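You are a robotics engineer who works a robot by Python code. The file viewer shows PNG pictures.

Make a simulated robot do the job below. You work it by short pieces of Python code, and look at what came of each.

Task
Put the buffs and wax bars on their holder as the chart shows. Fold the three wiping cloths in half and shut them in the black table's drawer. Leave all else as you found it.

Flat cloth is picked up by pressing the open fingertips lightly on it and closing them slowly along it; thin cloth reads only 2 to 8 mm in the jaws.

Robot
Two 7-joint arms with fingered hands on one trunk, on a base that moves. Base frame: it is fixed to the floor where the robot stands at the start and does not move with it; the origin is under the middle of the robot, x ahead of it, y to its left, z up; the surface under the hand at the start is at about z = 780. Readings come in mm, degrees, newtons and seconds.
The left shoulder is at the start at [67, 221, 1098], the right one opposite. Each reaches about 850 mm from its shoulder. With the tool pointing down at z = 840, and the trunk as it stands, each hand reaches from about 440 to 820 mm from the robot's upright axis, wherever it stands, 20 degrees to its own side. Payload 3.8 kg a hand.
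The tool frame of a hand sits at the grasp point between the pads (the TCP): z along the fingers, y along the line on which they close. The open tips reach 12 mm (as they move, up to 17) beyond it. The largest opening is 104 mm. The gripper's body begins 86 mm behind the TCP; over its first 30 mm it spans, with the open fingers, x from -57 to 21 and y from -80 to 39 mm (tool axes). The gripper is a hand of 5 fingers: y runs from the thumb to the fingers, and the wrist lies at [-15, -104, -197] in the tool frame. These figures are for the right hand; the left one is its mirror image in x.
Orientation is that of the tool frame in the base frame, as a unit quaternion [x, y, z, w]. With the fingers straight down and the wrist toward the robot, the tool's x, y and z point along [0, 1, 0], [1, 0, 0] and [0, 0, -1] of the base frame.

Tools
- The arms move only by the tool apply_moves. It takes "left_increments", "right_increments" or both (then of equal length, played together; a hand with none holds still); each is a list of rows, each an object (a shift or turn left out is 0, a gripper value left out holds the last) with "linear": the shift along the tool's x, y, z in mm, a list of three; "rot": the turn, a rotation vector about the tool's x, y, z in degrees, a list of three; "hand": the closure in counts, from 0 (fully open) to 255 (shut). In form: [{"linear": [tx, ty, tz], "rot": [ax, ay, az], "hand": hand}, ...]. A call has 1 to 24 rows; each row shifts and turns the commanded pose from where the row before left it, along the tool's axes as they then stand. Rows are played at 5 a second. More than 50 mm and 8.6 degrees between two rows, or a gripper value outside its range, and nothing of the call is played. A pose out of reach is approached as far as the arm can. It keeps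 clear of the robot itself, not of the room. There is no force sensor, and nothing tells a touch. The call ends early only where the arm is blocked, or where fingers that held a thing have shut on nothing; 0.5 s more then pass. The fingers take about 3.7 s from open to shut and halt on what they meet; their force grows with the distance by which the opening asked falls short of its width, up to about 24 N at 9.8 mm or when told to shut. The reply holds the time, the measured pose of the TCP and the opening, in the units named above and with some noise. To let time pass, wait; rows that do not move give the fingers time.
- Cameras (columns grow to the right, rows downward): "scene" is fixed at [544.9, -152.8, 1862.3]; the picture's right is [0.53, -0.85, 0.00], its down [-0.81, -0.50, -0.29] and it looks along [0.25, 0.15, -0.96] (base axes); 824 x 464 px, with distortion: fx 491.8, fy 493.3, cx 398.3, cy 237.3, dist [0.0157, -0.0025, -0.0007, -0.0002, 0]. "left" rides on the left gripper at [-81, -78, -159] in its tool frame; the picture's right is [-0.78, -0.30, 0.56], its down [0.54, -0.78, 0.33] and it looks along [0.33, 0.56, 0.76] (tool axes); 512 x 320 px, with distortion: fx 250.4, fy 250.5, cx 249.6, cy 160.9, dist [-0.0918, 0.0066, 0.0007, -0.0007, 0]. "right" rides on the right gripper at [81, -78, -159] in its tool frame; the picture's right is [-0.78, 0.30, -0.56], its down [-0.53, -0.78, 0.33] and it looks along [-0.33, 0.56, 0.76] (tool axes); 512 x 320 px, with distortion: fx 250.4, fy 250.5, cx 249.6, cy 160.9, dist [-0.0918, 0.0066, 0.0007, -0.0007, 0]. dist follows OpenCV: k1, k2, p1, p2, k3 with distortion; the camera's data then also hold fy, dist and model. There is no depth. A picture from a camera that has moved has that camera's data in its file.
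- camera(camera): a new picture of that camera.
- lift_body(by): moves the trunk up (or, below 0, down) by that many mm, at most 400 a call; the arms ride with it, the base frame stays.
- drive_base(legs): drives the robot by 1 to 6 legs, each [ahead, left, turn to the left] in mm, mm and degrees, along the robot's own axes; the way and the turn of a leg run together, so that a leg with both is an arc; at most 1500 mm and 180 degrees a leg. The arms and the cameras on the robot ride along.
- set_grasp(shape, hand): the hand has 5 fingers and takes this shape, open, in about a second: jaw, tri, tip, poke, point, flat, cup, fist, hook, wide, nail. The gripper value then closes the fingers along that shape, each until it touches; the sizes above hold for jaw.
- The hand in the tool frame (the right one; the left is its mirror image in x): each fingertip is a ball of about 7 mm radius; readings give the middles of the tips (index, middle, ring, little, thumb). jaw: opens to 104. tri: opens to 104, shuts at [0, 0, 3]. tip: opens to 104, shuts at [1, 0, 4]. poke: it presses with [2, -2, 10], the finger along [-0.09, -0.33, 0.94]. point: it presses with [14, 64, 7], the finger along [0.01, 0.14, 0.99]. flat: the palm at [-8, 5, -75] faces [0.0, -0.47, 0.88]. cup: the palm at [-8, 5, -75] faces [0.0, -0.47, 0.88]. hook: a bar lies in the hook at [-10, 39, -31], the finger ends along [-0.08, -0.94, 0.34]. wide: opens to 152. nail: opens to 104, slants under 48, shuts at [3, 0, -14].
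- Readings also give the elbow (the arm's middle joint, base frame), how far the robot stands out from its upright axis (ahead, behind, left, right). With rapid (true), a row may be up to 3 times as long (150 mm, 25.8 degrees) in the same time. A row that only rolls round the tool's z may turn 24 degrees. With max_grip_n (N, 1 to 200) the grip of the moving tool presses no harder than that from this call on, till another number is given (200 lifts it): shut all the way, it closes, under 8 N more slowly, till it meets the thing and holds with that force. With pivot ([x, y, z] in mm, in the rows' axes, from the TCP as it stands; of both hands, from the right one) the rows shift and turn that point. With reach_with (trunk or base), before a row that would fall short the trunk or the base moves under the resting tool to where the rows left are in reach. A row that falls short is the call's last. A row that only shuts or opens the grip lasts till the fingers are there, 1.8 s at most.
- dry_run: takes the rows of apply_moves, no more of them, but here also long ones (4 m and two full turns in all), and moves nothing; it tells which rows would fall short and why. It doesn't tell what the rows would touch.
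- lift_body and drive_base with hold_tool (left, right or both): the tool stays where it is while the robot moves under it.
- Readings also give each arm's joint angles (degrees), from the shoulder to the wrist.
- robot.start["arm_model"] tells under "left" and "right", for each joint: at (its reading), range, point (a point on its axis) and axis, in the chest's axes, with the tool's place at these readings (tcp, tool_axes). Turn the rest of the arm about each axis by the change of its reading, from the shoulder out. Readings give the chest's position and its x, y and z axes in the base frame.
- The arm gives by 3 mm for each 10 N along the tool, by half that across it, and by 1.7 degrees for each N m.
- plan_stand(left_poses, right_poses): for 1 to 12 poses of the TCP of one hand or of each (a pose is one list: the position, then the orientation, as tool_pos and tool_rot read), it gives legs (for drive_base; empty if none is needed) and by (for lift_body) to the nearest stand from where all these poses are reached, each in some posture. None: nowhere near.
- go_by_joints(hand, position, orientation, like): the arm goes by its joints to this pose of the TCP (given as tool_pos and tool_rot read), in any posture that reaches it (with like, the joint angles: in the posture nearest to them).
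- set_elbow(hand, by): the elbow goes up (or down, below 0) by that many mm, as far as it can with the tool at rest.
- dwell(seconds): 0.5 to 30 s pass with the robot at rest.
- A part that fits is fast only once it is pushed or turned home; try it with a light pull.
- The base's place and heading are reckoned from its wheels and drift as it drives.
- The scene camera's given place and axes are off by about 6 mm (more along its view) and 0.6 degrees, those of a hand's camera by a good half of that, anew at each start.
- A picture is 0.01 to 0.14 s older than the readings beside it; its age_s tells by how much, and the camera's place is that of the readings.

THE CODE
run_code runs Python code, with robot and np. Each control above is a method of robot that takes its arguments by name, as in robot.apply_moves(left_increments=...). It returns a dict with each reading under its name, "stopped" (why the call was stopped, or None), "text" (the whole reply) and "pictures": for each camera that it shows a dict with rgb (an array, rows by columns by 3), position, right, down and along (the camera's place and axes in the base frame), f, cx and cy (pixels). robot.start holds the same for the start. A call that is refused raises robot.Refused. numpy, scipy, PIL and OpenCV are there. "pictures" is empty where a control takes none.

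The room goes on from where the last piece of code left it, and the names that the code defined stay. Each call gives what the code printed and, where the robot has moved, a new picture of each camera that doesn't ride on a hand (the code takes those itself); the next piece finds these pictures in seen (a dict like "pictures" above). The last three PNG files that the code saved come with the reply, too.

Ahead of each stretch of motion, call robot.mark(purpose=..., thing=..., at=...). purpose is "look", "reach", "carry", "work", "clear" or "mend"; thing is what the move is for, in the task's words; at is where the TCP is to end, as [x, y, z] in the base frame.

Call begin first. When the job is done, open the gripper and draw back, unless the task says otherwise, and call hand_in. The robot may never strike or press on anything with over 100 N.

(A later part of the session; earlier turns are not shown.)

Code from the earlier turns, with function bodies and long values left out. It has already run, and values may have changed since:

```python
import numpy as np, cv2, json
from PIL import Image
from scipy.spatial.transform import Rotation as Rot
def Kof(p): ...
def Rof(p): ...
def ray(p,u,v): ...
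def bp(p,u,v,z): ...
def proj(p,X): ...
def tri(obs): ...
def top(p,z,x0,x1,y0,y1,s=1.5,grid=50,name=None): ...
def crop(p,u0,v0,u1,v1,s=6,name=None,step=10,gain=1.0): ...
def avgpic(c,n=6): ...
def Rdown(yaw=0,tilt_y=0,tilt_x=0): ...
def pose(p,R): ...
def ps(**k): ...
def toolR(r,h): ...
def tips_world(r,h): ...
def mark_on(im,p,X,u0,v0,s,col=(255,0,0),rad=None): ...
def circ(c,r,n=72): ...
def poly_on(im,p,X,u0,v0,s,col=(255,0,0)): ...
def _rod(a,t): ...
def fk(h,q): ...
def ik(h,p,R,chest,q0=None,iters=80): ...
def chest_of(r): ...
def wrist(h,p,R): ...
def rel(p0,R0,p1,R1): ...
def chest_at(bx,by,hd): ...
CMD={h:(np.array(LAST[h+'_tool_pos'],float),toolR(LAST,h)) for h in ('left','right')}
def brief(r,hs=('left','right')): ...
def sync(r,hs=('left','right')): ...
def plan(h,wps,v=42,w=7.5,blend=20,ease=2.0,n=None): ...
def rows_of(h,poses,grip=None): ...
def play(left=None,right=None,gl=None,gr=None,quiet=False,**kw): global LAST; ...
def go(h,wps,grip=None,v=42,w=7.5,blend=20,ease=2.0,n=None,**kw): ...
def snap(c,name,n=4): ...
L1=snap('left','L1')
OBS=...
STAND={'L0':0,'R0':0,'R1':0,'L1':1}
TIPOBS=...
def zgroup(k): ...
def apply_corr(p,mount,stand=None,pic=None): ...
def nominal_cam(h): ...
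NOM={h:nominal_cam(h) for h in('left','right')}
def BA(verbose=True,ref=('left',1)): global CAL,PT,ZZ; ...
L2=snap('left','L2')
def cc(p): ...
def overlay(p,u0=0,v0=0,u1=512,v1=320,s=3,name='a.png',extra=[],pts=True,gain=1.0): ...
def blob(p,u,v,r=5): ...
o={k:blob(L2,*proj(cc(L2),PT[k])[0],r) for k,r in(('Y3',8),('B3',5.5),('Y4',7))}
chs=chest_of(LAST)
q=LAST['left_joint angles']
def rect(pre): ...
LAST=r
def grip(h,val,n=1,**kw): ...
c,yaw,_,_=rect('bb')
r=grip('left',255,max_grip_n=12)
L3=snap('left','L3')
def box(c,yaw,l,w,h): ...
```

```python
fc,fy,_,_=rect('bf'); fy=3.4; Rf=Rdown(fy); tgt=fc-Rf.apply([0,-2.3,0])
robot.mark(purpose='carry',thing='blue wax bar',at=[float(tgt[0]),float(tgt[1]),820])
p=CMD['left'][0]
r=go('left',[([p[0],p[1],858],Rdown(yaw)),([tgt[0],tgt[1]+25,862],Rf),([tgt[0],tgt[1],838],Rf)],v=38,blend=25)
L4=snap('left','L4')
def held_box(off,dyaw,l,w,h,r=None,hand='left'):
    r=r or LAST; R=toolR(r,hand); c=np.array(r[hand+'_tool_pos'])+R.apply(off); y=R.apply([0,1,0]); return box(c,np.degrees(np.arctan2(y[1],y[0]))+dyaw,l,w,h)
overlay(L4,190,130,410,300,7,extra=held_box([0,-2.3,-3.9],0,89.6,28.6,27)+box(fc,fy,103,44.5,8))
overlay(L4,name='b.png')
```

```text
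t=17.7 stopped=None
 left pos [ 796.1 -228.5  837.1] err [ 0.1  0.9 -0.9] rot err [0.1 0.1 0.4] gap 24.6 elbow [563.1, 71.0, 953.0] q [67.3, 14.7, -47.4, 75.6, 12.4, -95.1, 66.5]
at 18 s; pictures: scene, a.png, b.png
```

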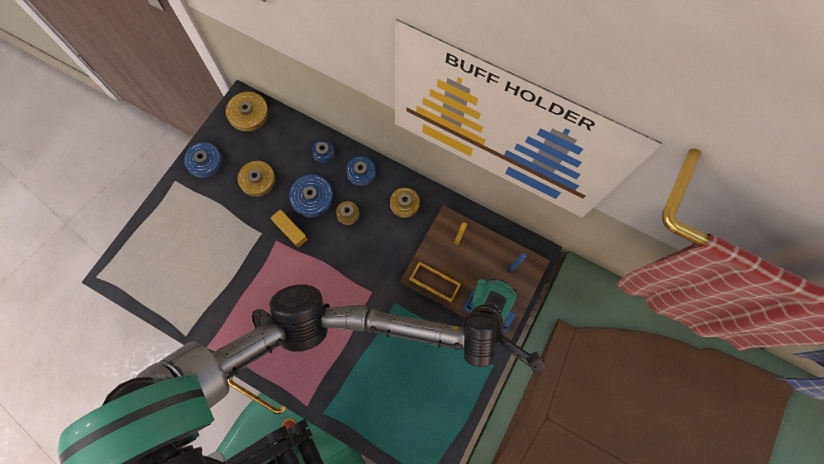

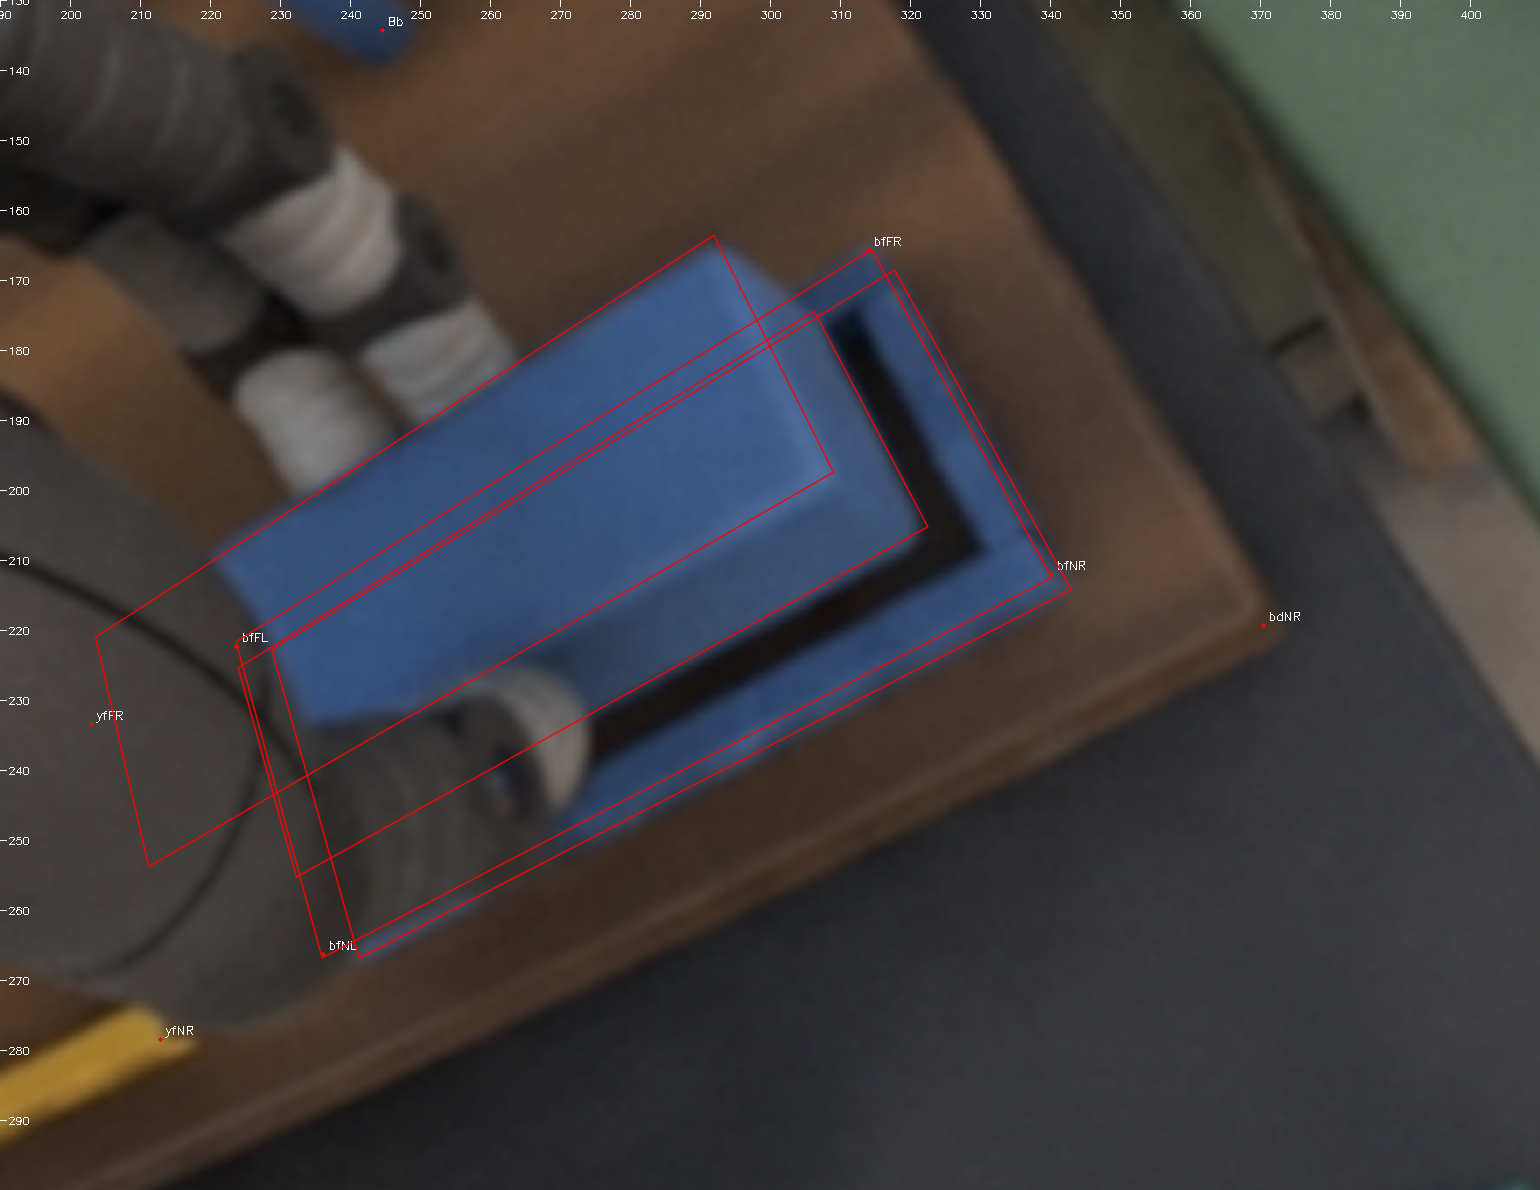

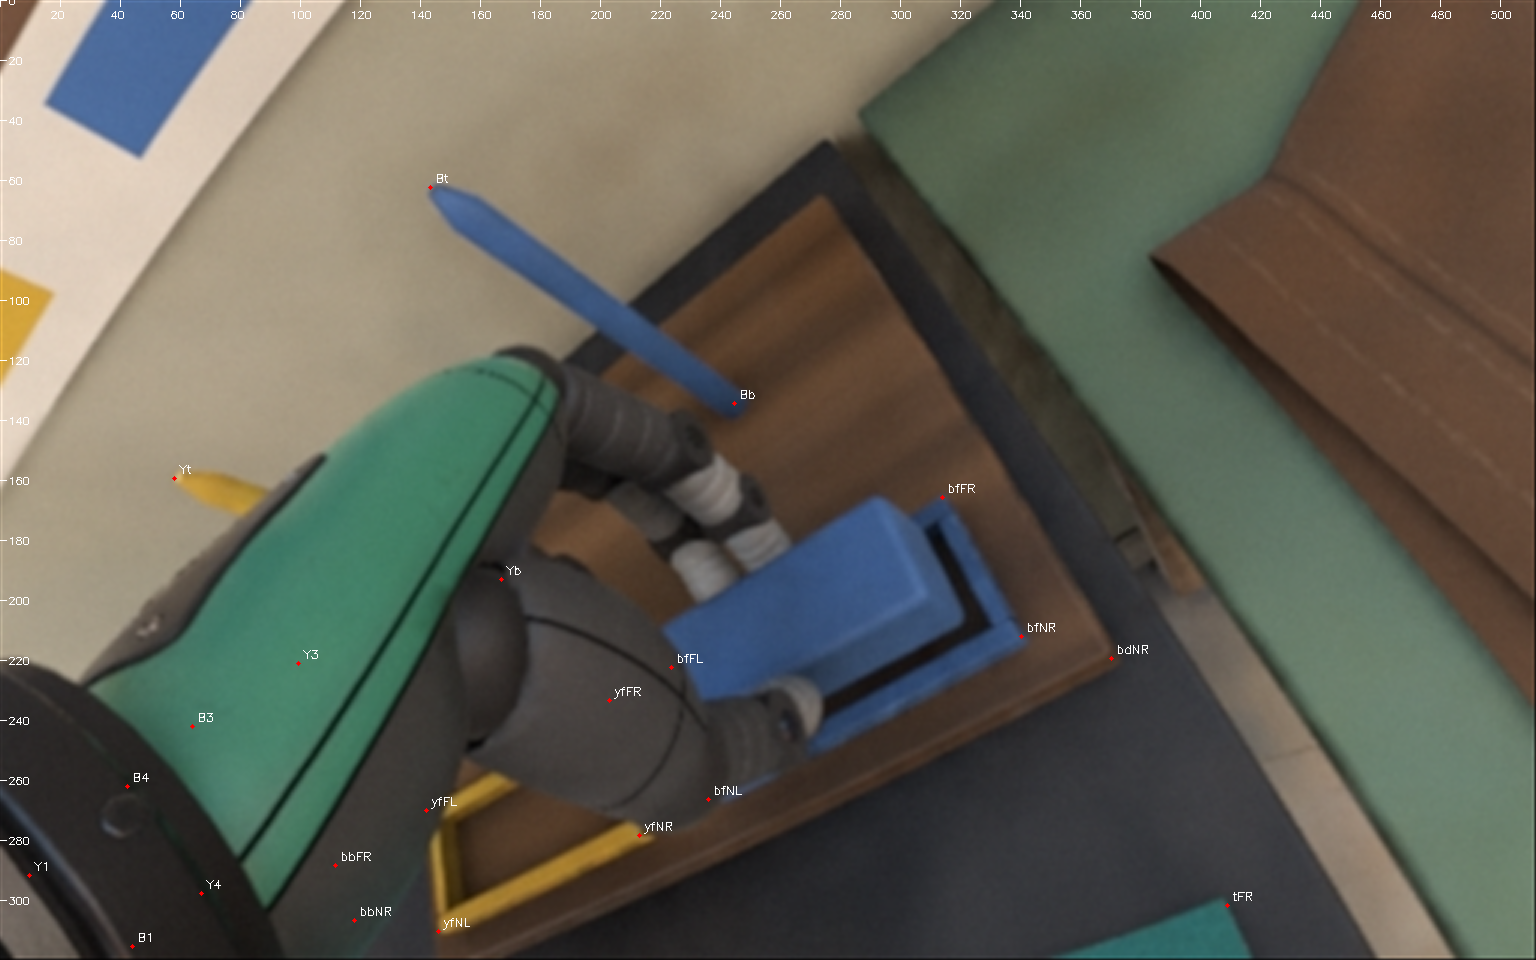

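```python
overlay(L4,40,50,270,185,7,'b.png',pts=False)
r=go('left',[([tgt[0]+0.3,tgt[1]-0.3,820.3],Rf)],v=9,ease=1)
L5=snap('left','L5')
overlay(L5,190,130,410,300,7,extra=held_box([0,-2.3,-3.9],0,89.6,28.6,27)+box(fc,fy,103,44.5,8))
```

```text
t=18.7 stopped=None
 left pos [ 796.3 -229.2  819.3] err [ 0.   0.5 -1. ] rot err [-0.   0.2 -0.2] gap 24.6 elbow [559.2, 73.1, 946.0] q [65.7, 14.7, -47.8, 75.0, 11.8, -92.9, 66.9]
at 19 s; pictures: scene, b.png, a.png
```

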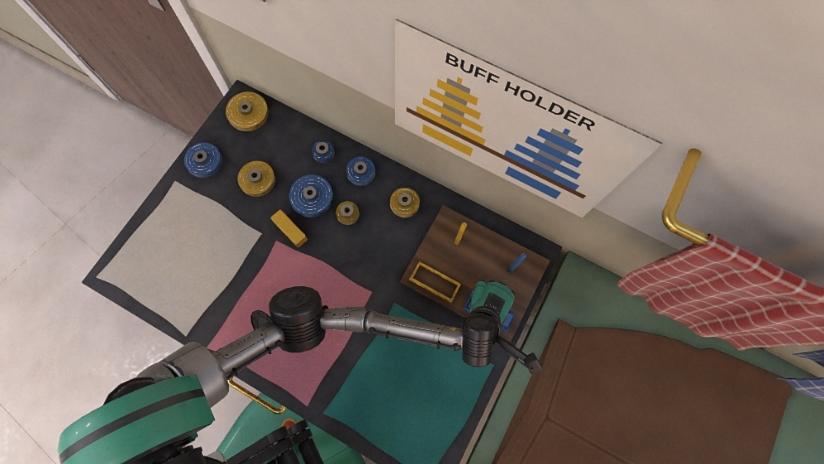

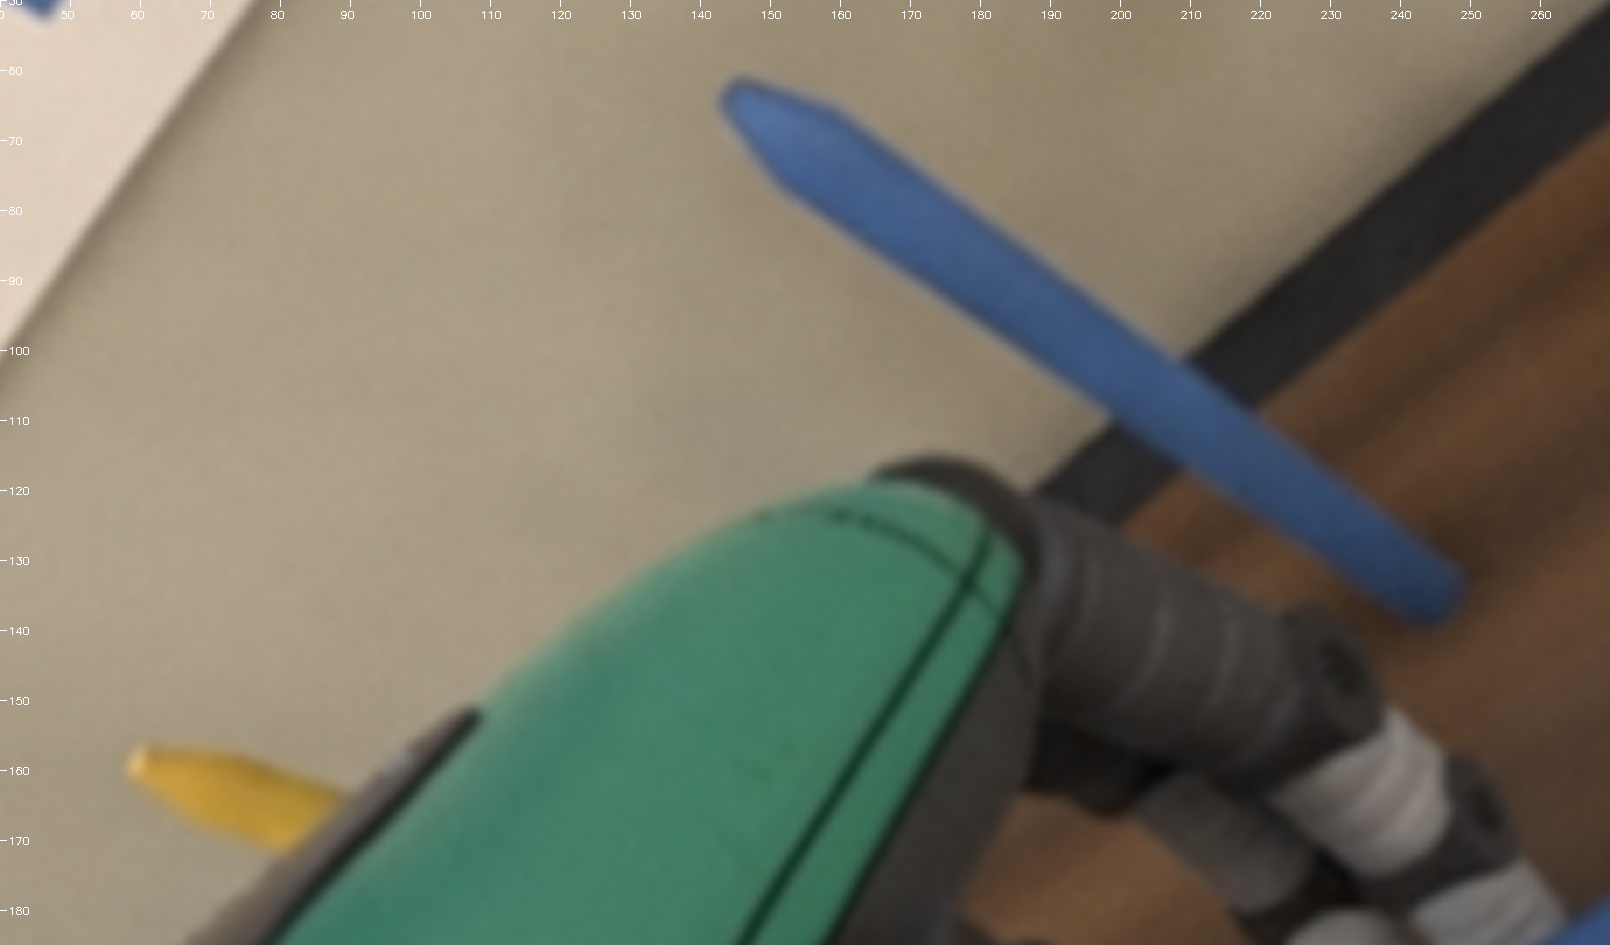

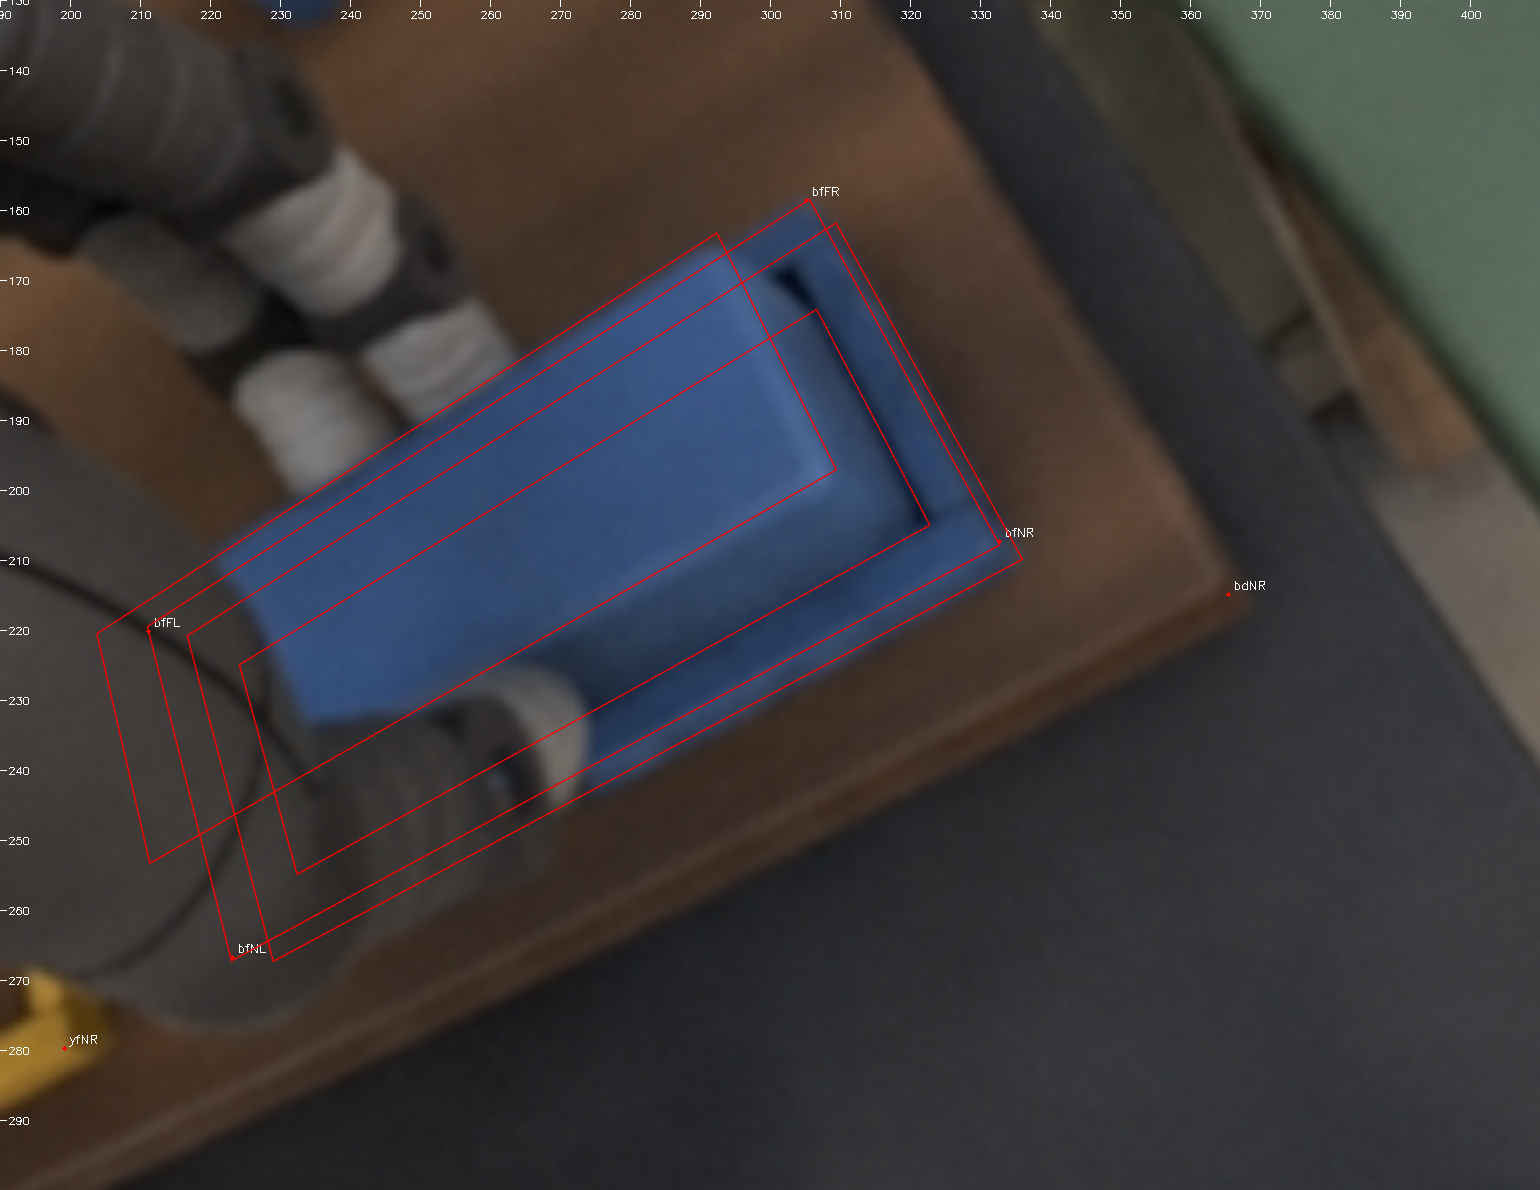

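```python
OBS['L4']={'Bt':(144.6,63.2),'Yt':(59.5,158.8),'Bb':(244.2,134.7),'bfFR':(314.3,164.7),'bfNR':(340.8,212),'bdNR':(369.8,218)}; STAND['L4']=1
BA(False); print(ZZ,PT['Bt'],PT['Yt'],PT['B1'])
def simpath(h,poses,q=None):
    q=LAST[h+'_joint angles'] if q is None else q; chs=chest_of(LAST); zs=[];es=[]
    for p,R in poses:
        q,e,el=ik(h,p,R,chs,q); zs.append(el[2]); es.append(e)
    print(' sim: min elbow z',round(min(zs)),'max err',round(max(es),1),'q',q,'elbow',el); return q
robot.mark(purpose='clear',thing='blue wax bar',at=[float(tgt[0]),float(tgt[1]),865])
r=grip('left',145,quiet=True); print(r['left_finger_gap'])
b=PT['B1']; p=CMD['left'][0]
robot.mark(purpose='reach',thing='largest blue buff',at=[float(b[0]),float(b[1]),807])
pl=plan('left',[([p[0],p[1],872],Rf),([785,-50,880],Rf),([b[0],b[1]-15,875],Rdown(0)),([b[0],b[1],840],Rdown(0))],blend=25)
simpath('left',pl)
r=play(left=pl,gl=135)
L6=snap('left','L6')
def buff(c,d): return [circ(np.array(c)+[0,0,dz],r_) for dz,r_ in((0,6.5),(0,14.5),(-11,14.5),(-11,d/2),(-29,d/2))]
overlay(L6,190,130,410,300,7,extra=buff(PT['B1'],100)); overlay(L6,name='b.png')
```

```text
{'hub': 806.2101528355508, 'cloth': 780.0481945729641, 'bar': 805.7662188609091, 'frame': 804.075835773076, 'tip': 926.4380953728693, 'board': 796.2372450290984} [ 898.8 -223.   926.4] [890.7 -91.6 926.4] [807.7 253.  806.2]
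45.5
 sim: min elbow z 942 max err 0.1 q [-14.8  57.8  37.8 109.2  47.9 -72.4  27.5] elbow [406.7 390.1 962. ]
t=23.9 stopped=None
 left pos [807.9 252.1 840.4] err [ 0.2 -0.9  0.4] rot err [-0.2  0.   0.2] gap 48.4 elbow [408.0, 385.0, 954.0] q [-12.4, 56.4, 37.0, 109.3, 46.7, -73.9, 26.7]
at 24 s; pictures: scene, a.png, b.png
```

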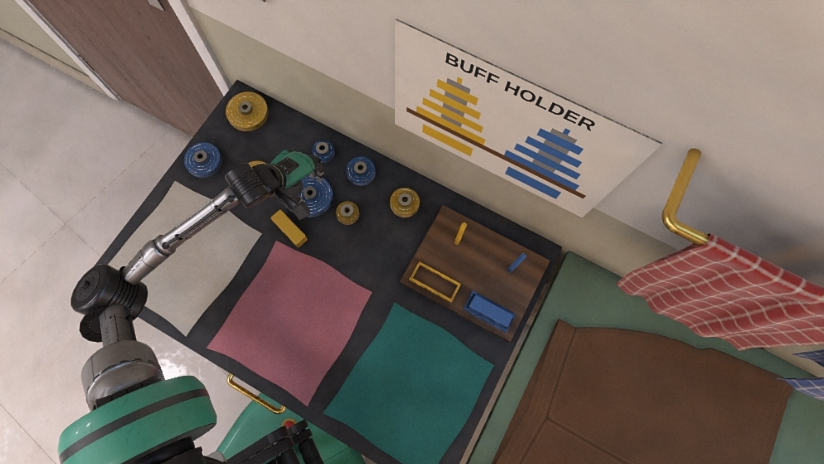

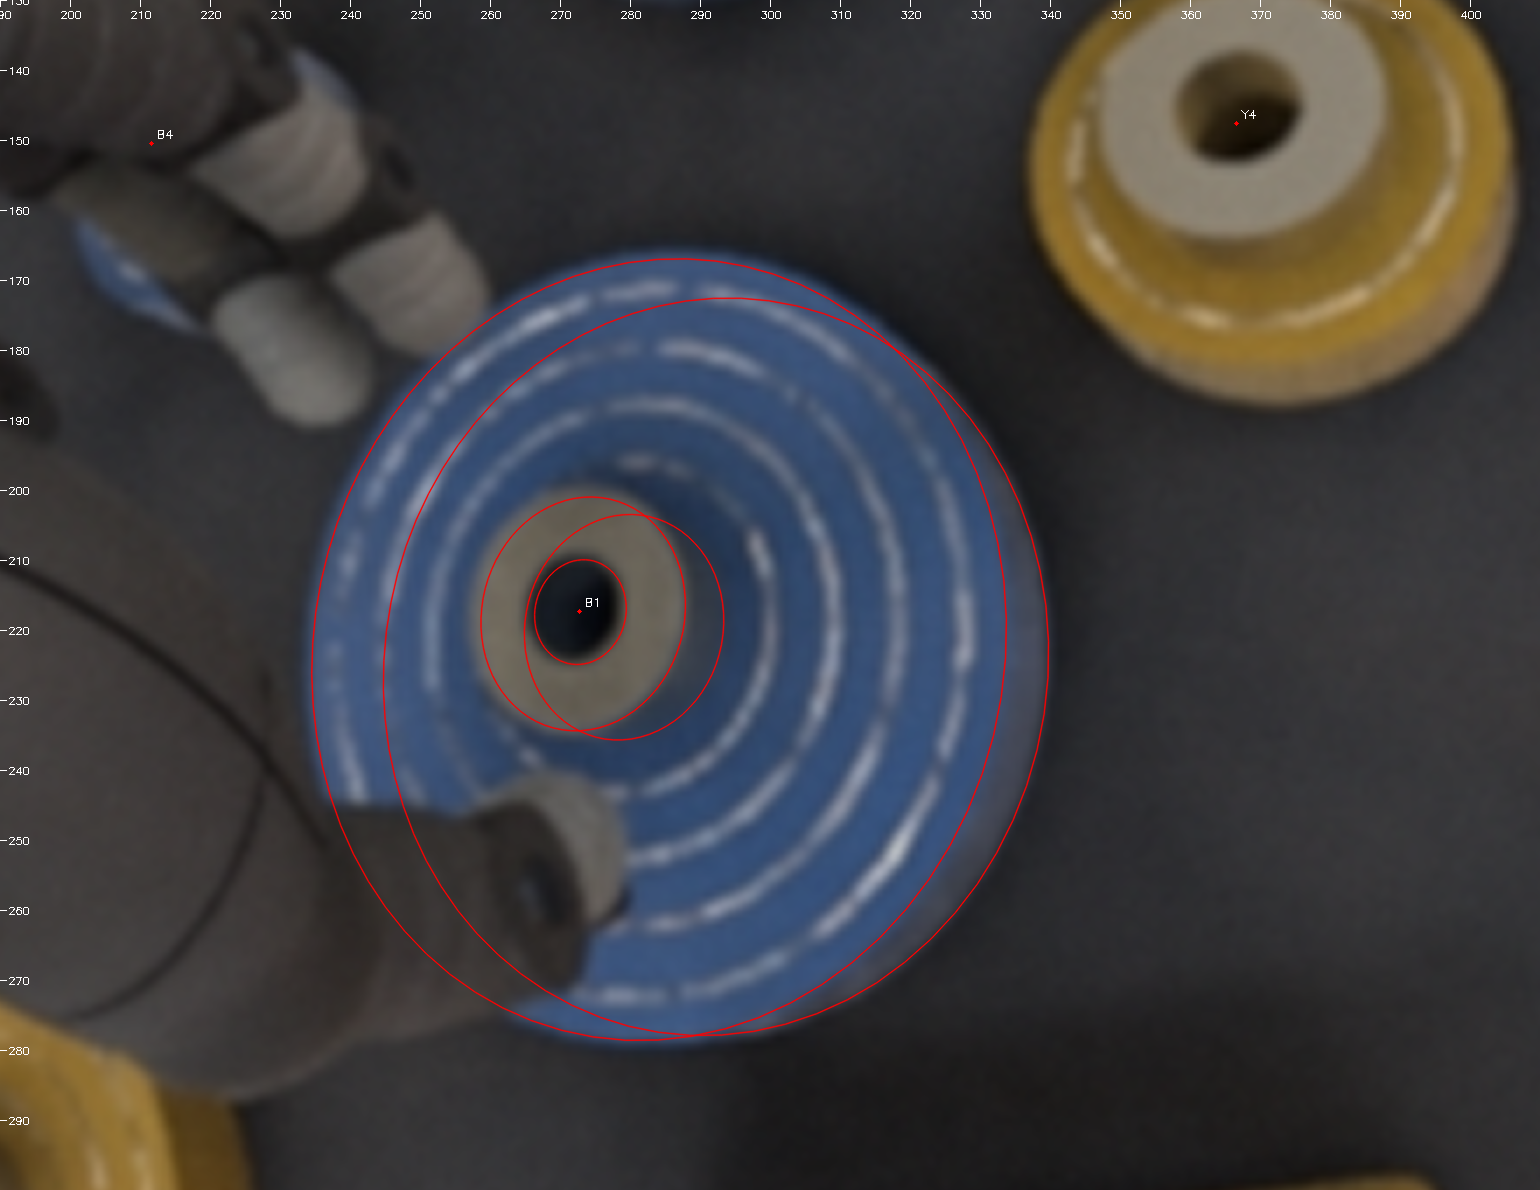

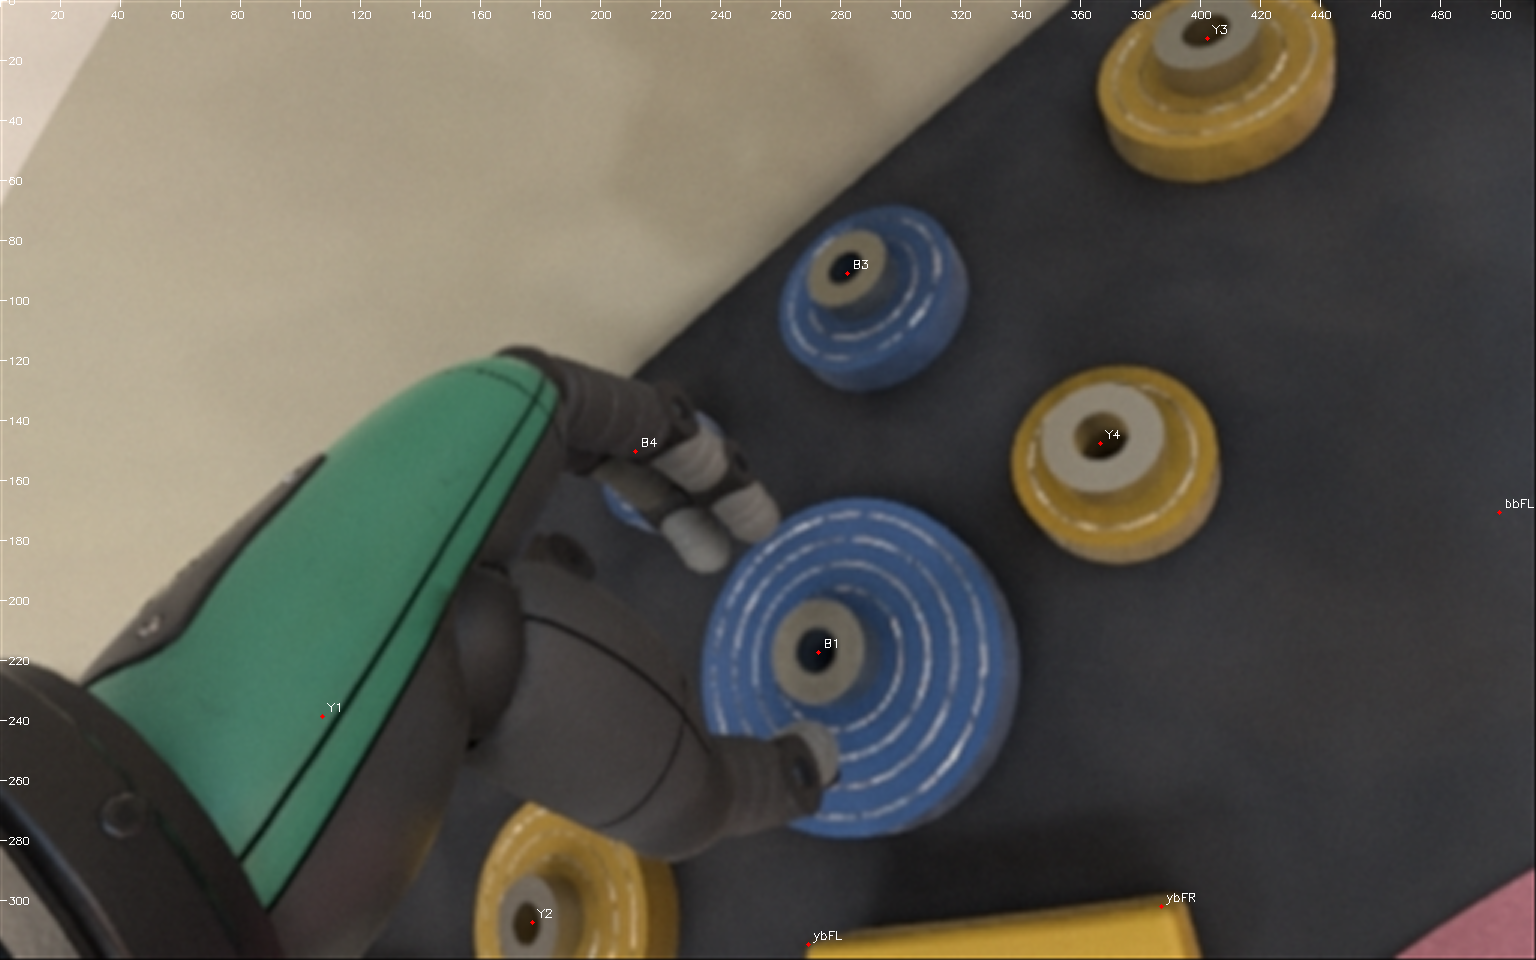

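```python
OBS['L6']={'B1':(271.6,216.8),'Y4':(366.9,145.0),'B3':blob(L6,282,89.5,8),'Y3':blob(L6,401.5,10,9),'Y2':blob(L6,175.3,307.7,8)}; STAND['L6']=1; print(OBS['L6'])
BA()
print(PT['B1'])
def buff(c,d,hh=12,dh=18): return [circ(np.array(c)+[0,0,dz],r_) for dz,r_ in((0,6.5),(0,15),(-hh,15),(-hh,d/2),(-hh-dh,d/2))]
ex=[]
for k,uv in (('B1',(271.6,216.8)),('Y4',(366.9,145.0))):
    c=bp(cc(L6),*uv,ZZ['hub']); print(k,c); ex+=buff(c,{'1':100,'4':52}[k[1]])
overlay(L6,220,115,420,290,8,extra=ex,pts=False)
```

```text
{'B1': (271.6, 216.8), 'Y4': (366.9, 145.0), 'B3': (281.7, 89.14), 'Y3': (401.85, 10.18), 'Y2': (175.45, 307.87)}
scene [-1.2  -4.75  7.29  0.12  0.05 -0.84] +- [4.27 4.38 3.19 0.23 0.22 0.17]
left [-0.6  -0.26  0.92  0.39  0.14  0.2 ] +- [0.76 0.83 1.52 0.18 0.16 0.16]
right [-0.53  4.49  0.25 -0.08 -0.31 -0.05] +- [1.15 1.28 2.1  0.25 0.23 0.26]
('left', 0) [-1.44  2.96 -0.11  0.04 -0.05  0.39] +- [2.02 2.01 0.66 0.14 0.14 0.26]
L0 [-0.06  0.11 -0.23  0.11 -0.08  0.06] +- [0.98 0.99 0.88 0.18 0.17 0.19]
('right', 0) [-0.68  0.42 -0.43  0.05  0.01  0.63] +- [2.42 2.13 1.87 0.14 0.14 0.35]
R0 [-0.02  0.22 -0.    0.08  0.02  0.04] +- [0.86 0.91 0.89 0.16 0.16 0.16]
R1 [-0.01 -0.2  -0.06 -0.01 -0.    0.04] +- [0.87 0.91 0.9  0.16 0.15 0.15]
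L1 [ 0.06 -0.09  0.15 -0.1  -0.04 -0.08] +- [0.77 0.79 0.69 0.14 0.15 0.12]
L2 [ 0.36 -0.25  0.34 -0.06  0.06 -0.  ] +- [0.77 0.74 0.7  0.15 0.16 0.13]
L4 [-0.23  0.    0.85 -0.01 -0.05 -0.02] +- [0.86 0.89 0.82 0.15 0.17 0.15]
L6 [-0.17  0.13 -0.99 -0.05  0.08 -0.07] +- [0.85 0.88 0.87 0.16 0.18 0.15]
zhub [807.78] +- [1.61]
zcloth [780.66] +- [1.67]
zbar [806.58] +- [1.68]
zframe [804.71] +- [1.6]
ztip [926.9] +- [1.46]
zboard [796.93] +- [1.63]
S0 rms 0.24 {}
L0 rms 0.29 {}
R0 rms 0.37 {}
R1 rms 0.37 {}
L1 rms 0.59 {'yfNL': 1.7, 'tFL': 1.1}
L2 rms 0.38 {}
L4 rms 0.33 {}
L6 rms 0.15 {}
[807.3 252.5 807.8]
B1 [808.  253.2 807.8]
Y4 [819.  156.1 807.8]
at 24 s; pictures: a.png
```

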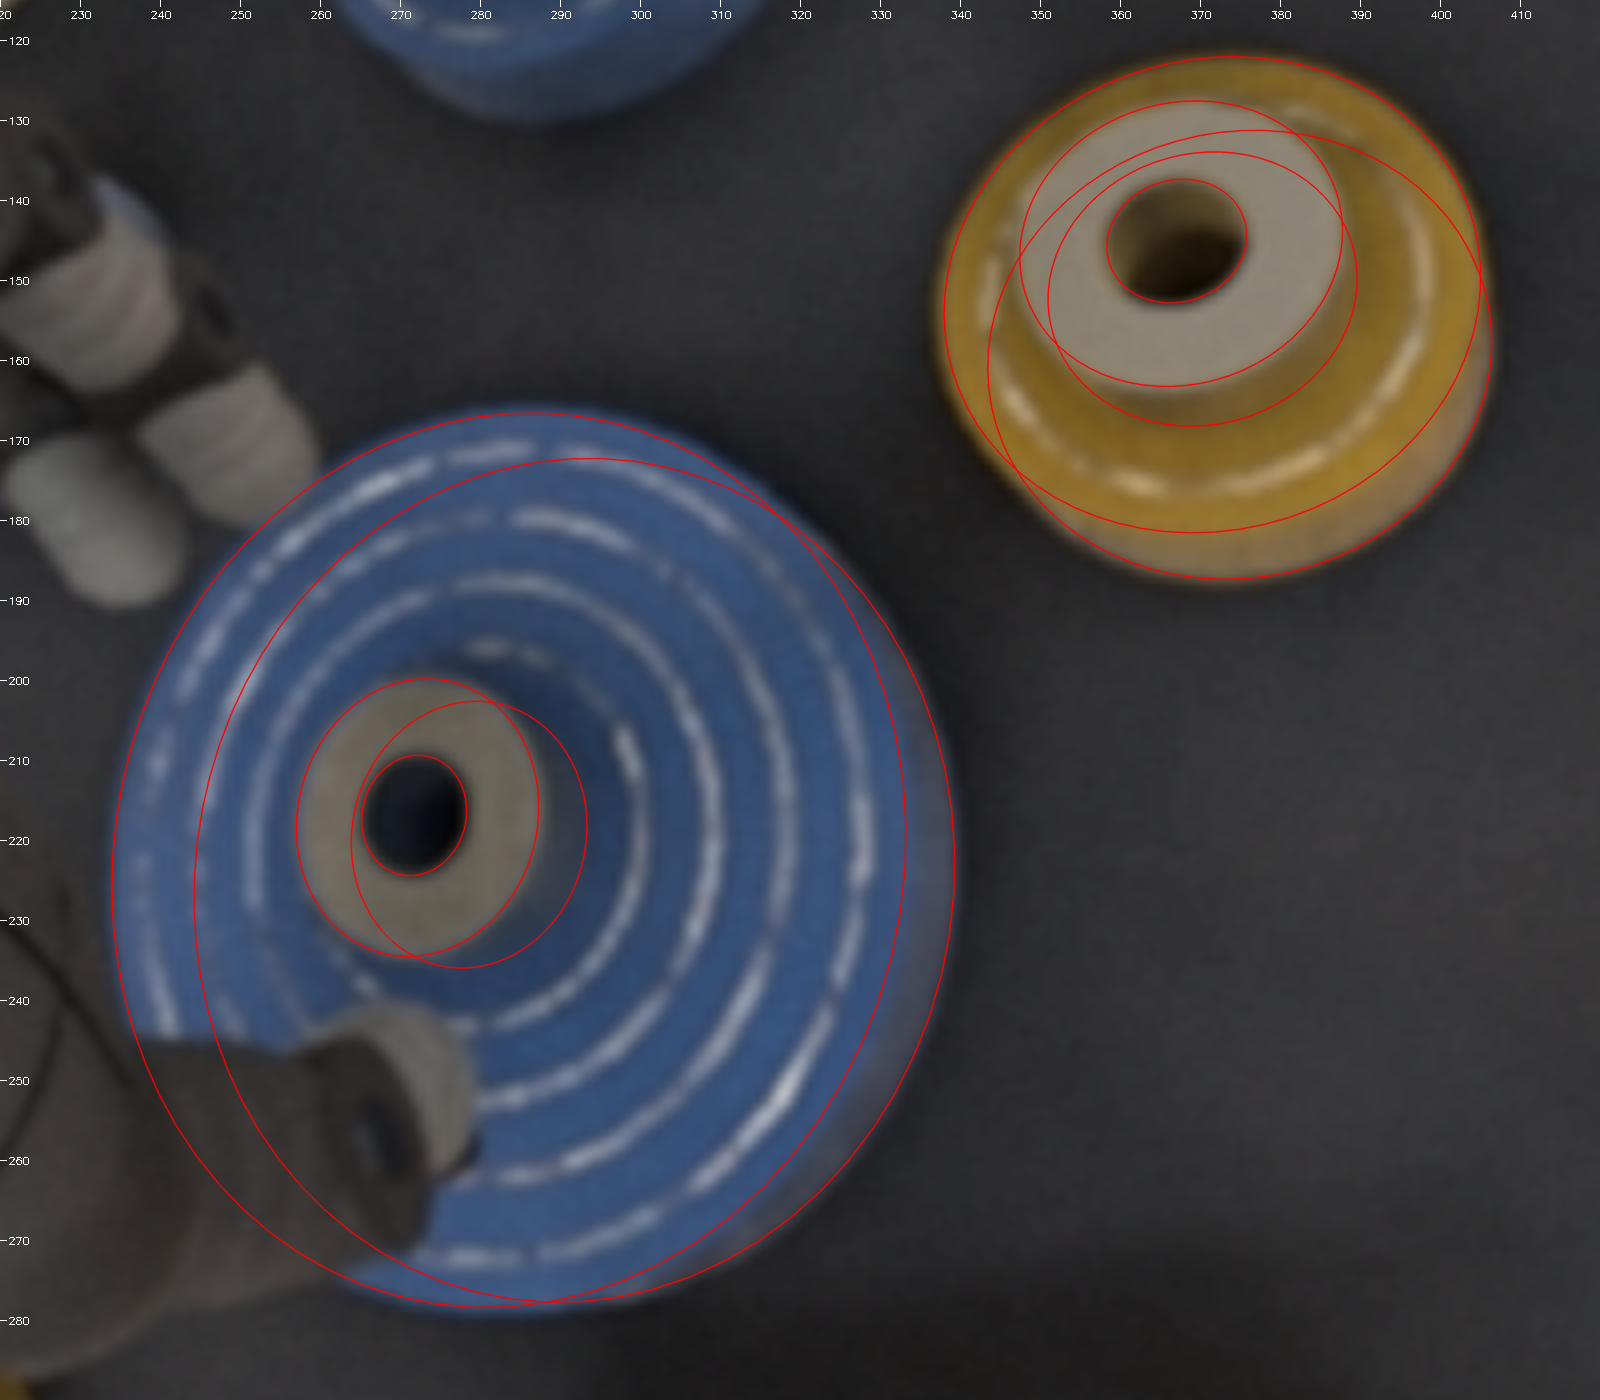

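```python
r=go('left',[([809.0,253.0,807.8],Rdown(0))],grip=143,v=16,ease=1.5); print(r['left_fingertips'])
L7=snap('left','L7')
r=grip('left',255,max_grip_n=12); print(r['left_fingertips'])
L8=snap('left','L8')
def hole_tool(p,z=-1.0,guess=(255,207)):
    uv=blob(p,*guess,r=12); q=cc(dict(NOM['left'],cam='left')); return uv,bp(q,*uv,z)
print(hole_tool(L7),hole_tool(L8))
a=overlay(L7,200,140,340,290,6,None,extra=buff([807.6,252.7,808.8],100,11.5),pts=False); b=overlay(L8,200,140,340,290,6,None,extra=buff([807.6,252.7,808.8],100,11.5),pts=False)
Image.fromarray(np.hstack([a,b])).save('a.png')
```

```text
t=25.1 stopped=None
 left pos [809.3 251.8 808.3] err [ 0.3 -1.2  0.5] rot err [-0.1 -0.1  0.2] gap 45.6 elbow [402.0, 382.0, 945.1] q [-12.7, 54.5, 33.6, 107.6, 44.3, -69.6, 26.6]
[[-8.4, 30.1, 4.7], [8.9, 30.0, 3.8], [25.1, -6.7, -54.9], [36.2, -7.7, -62.9], [0.0, -30.3, 2.8]]
t=27.0 stopped=None
 left pos [809.3 251.7 808.3] err [ 0.3 -1.3  0.5] rot err [-0.1 -0.1  0.2] gap 22.8 elbow [402.0, 382.0, 945.1] q [-12.7, 54.5, 33.6, 107.6, 44.2, -69.6, 26.6]
[[-7.4, 15.8, 3.8], [8.8, 16.9, 4.7], [25.3, -7.0, -59.1], [35.6, -8.6, -64.5], [0.2, -21.2, 2.9]]
((251.66, 211.89), array([ 0.4, -2.3, -1. ])) ((251.58, 212.46), array([ 0.6, -2.7, -1. ]))
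at 27 s; pictures: scene, a.png
```

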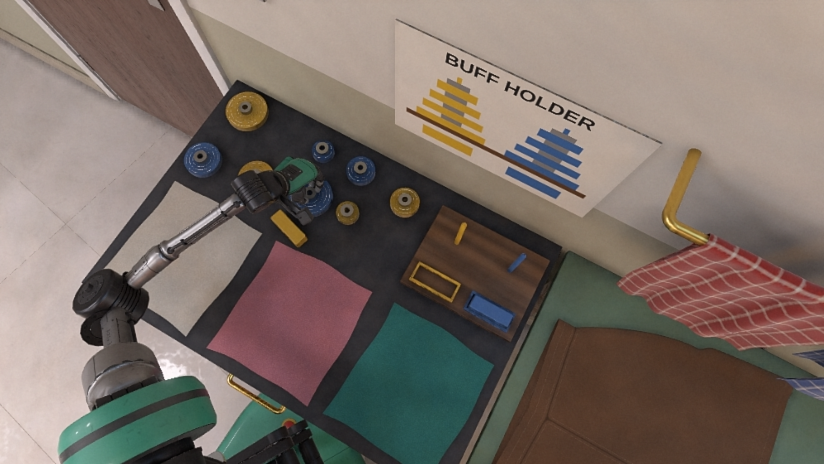

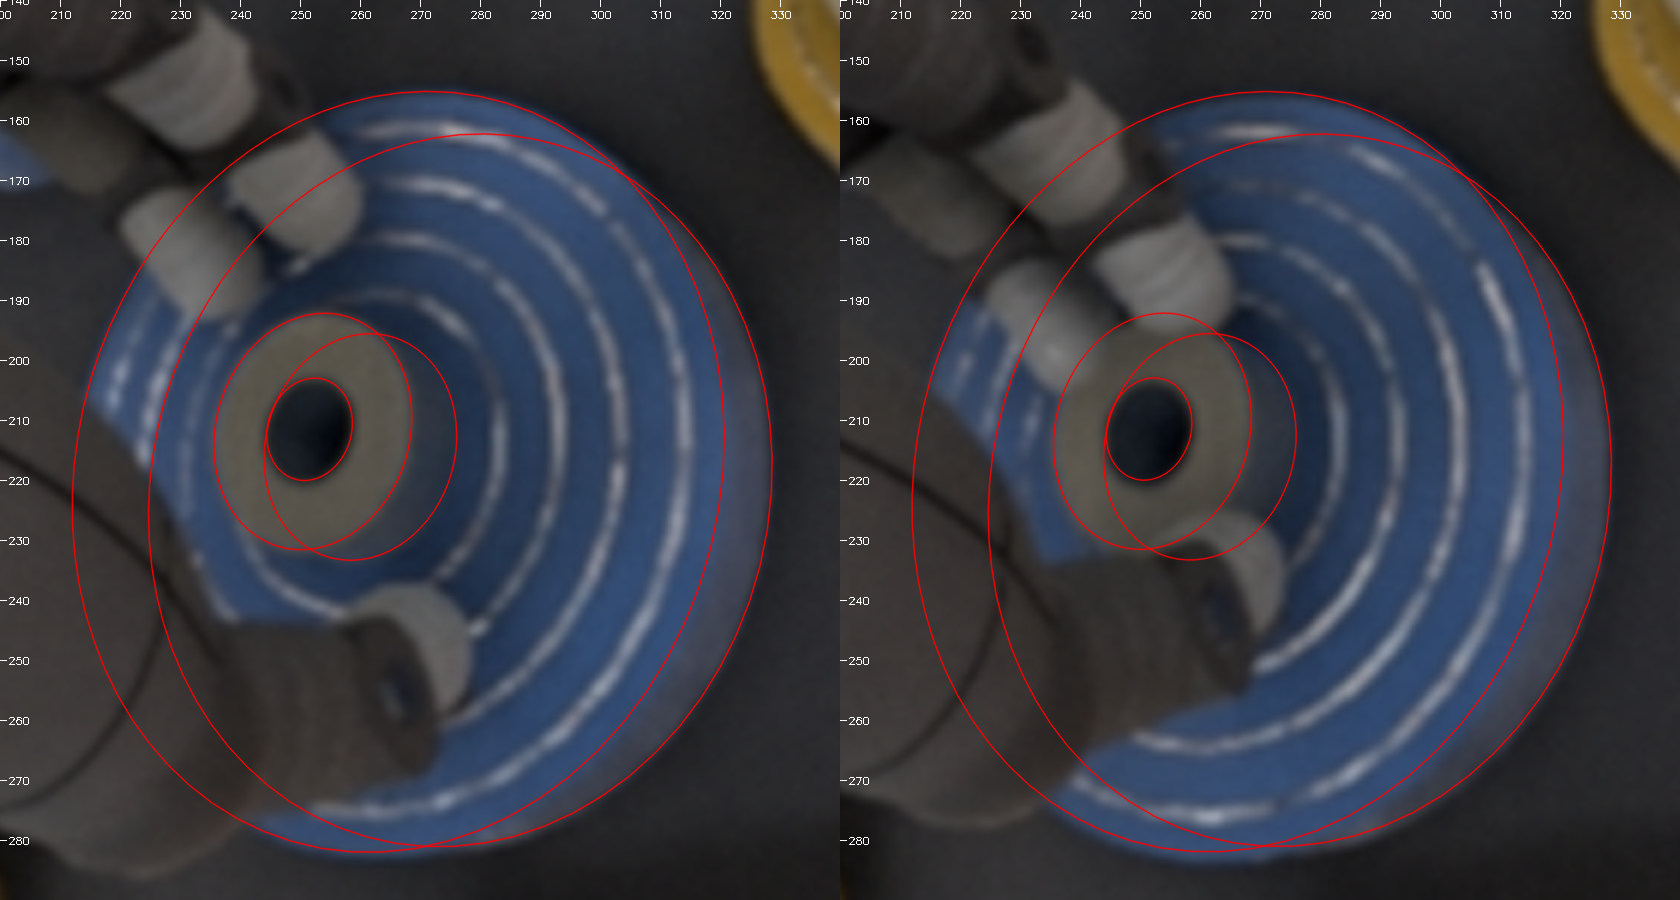

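```python
robot.mark(purpose='carry',thing='largest blue buff',at=[899,-223,860])
r=go('left',[([809.0,250.0,845],Rdown(0))],v=20,ease=1.5); print(r['left_fingertips'])
L9=snap('left','L9'); print(hole_tool(L9))
def held_buff(off,d,r=None):
    r=r or LAST; return buff(np.array(r['left_tool_pos'])+toolR(r,'left').apply(off),d,11.5)
overlay(L9,200,140,340,290,7,'a.png',extra=held_buff([0.6,-2.7,-1],100),pts=False)
```

```text
t=28.3 stopped=None
 left pos [809.3 248.9 845.1] err [ 0.3 -1.1  0.1] rot err [-0.1 -0.1  0.2] gap 21.6 elbow [410.8, 387.1, 957.0] q [-12.4, 57.5, 37.0, 109.5, 47.3, -74.1, 27.4]
[[-8.8, 14.9, 3.4], [9.7, 17.3, 4.1], [25.0, -3.7, -66.4], [37.1, -5.4, -70.6], [1.4, -19.8, 2.2]]
((250.58, 212.78), array([ 1.5, -2.5, -1. ]))
at 28 s; pictures: scene, a.png
```

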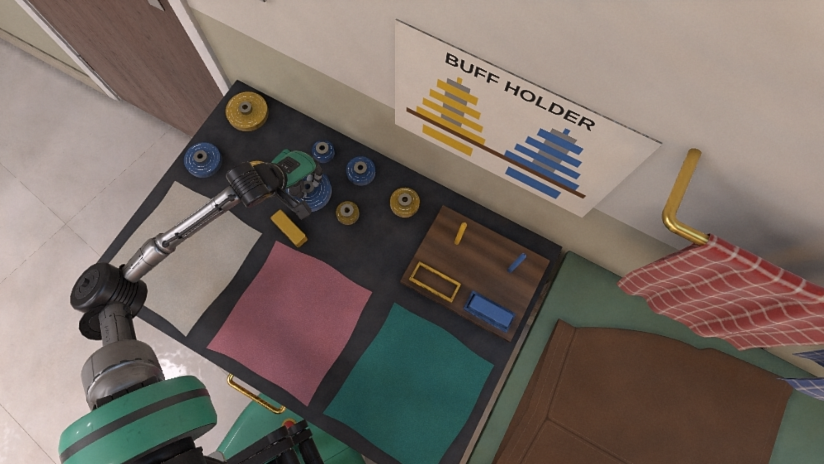

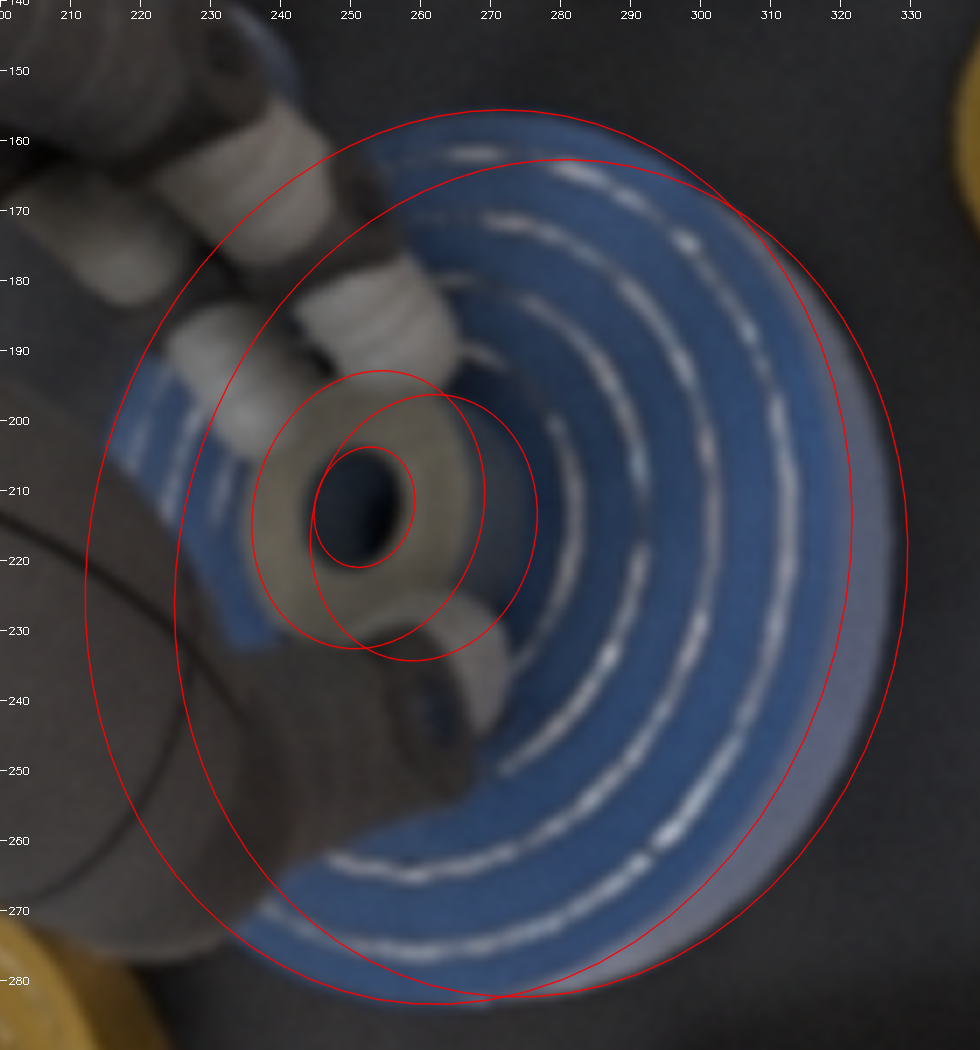

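```python
Rb=Rdown(-25); off=np.array([1.3,-2.5,0]); t=PT['Bt']-Rb.apply(off); print(t)
pl=plan('left',[([815,200,915],Rdown(-3)),([855,30,985],Rdown(-12)),([t[0]-5,t[1]+30,985],Rb),([t[0],t[1],966],Rb)],v=36,blend=30,ease=2.5)
simpath('left',pl); print([tuple(np.round(p)) for p,R in pl][-6:])
r=play(left=pl); print(r['left_fingertips'])
L10=snap('left','L10'); print(hole_tool(L10))
overlay(L10,name='a.png',extra=held_buff([1.3,-2.5,-1],100))
```

```text
[ 900.3 -225.2  926.9]
 sim: min elbow z 960 max err 39.7 q [-63.  144.   73.6  71.2  77.2 -51.5  46.8] elbow [ 605.4  156.9 1156.7]
[(np.float64(879.0), np.float64(-103.0), np.float64(985.0)), (np.float64(885.0), np.float64(-137.0), np.float64(985.0)), (np.float64(891.0), np.float64(-171.0), np.float64(985.0)), (np.float64(896.0), np.float64(-202.0), np.float64(979.0)), (np.float64(899.0), np.float64(-220.0), np.float64(969.0)), (np.float64(900.0), np.float64(-225.0), np.float64(966.0))]
t=32.7 stopped=None
 left pos [ 899.3 -225.4  966.4] err [-1.  -0.2  0.4] rot err [ 0.   0.  -0.1] gap 23.0 elbow [594.2, 54.0, 1052.8] q [88.2, 14.2, -40.6, 49.8, 32.7, -79.0, 22.8]
[[-9.2, 15.0, 3.4], [9.5, 16.9, 3.3], [25.0, -3.7, -66.4], [37.2, -6.0, -71.5], [0.3, -19.8, 2.2]]
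((250.66, 212.32), array([ 1.3, -2.2, -1. ]))
at 33 s; pictures: scene, a.png
```

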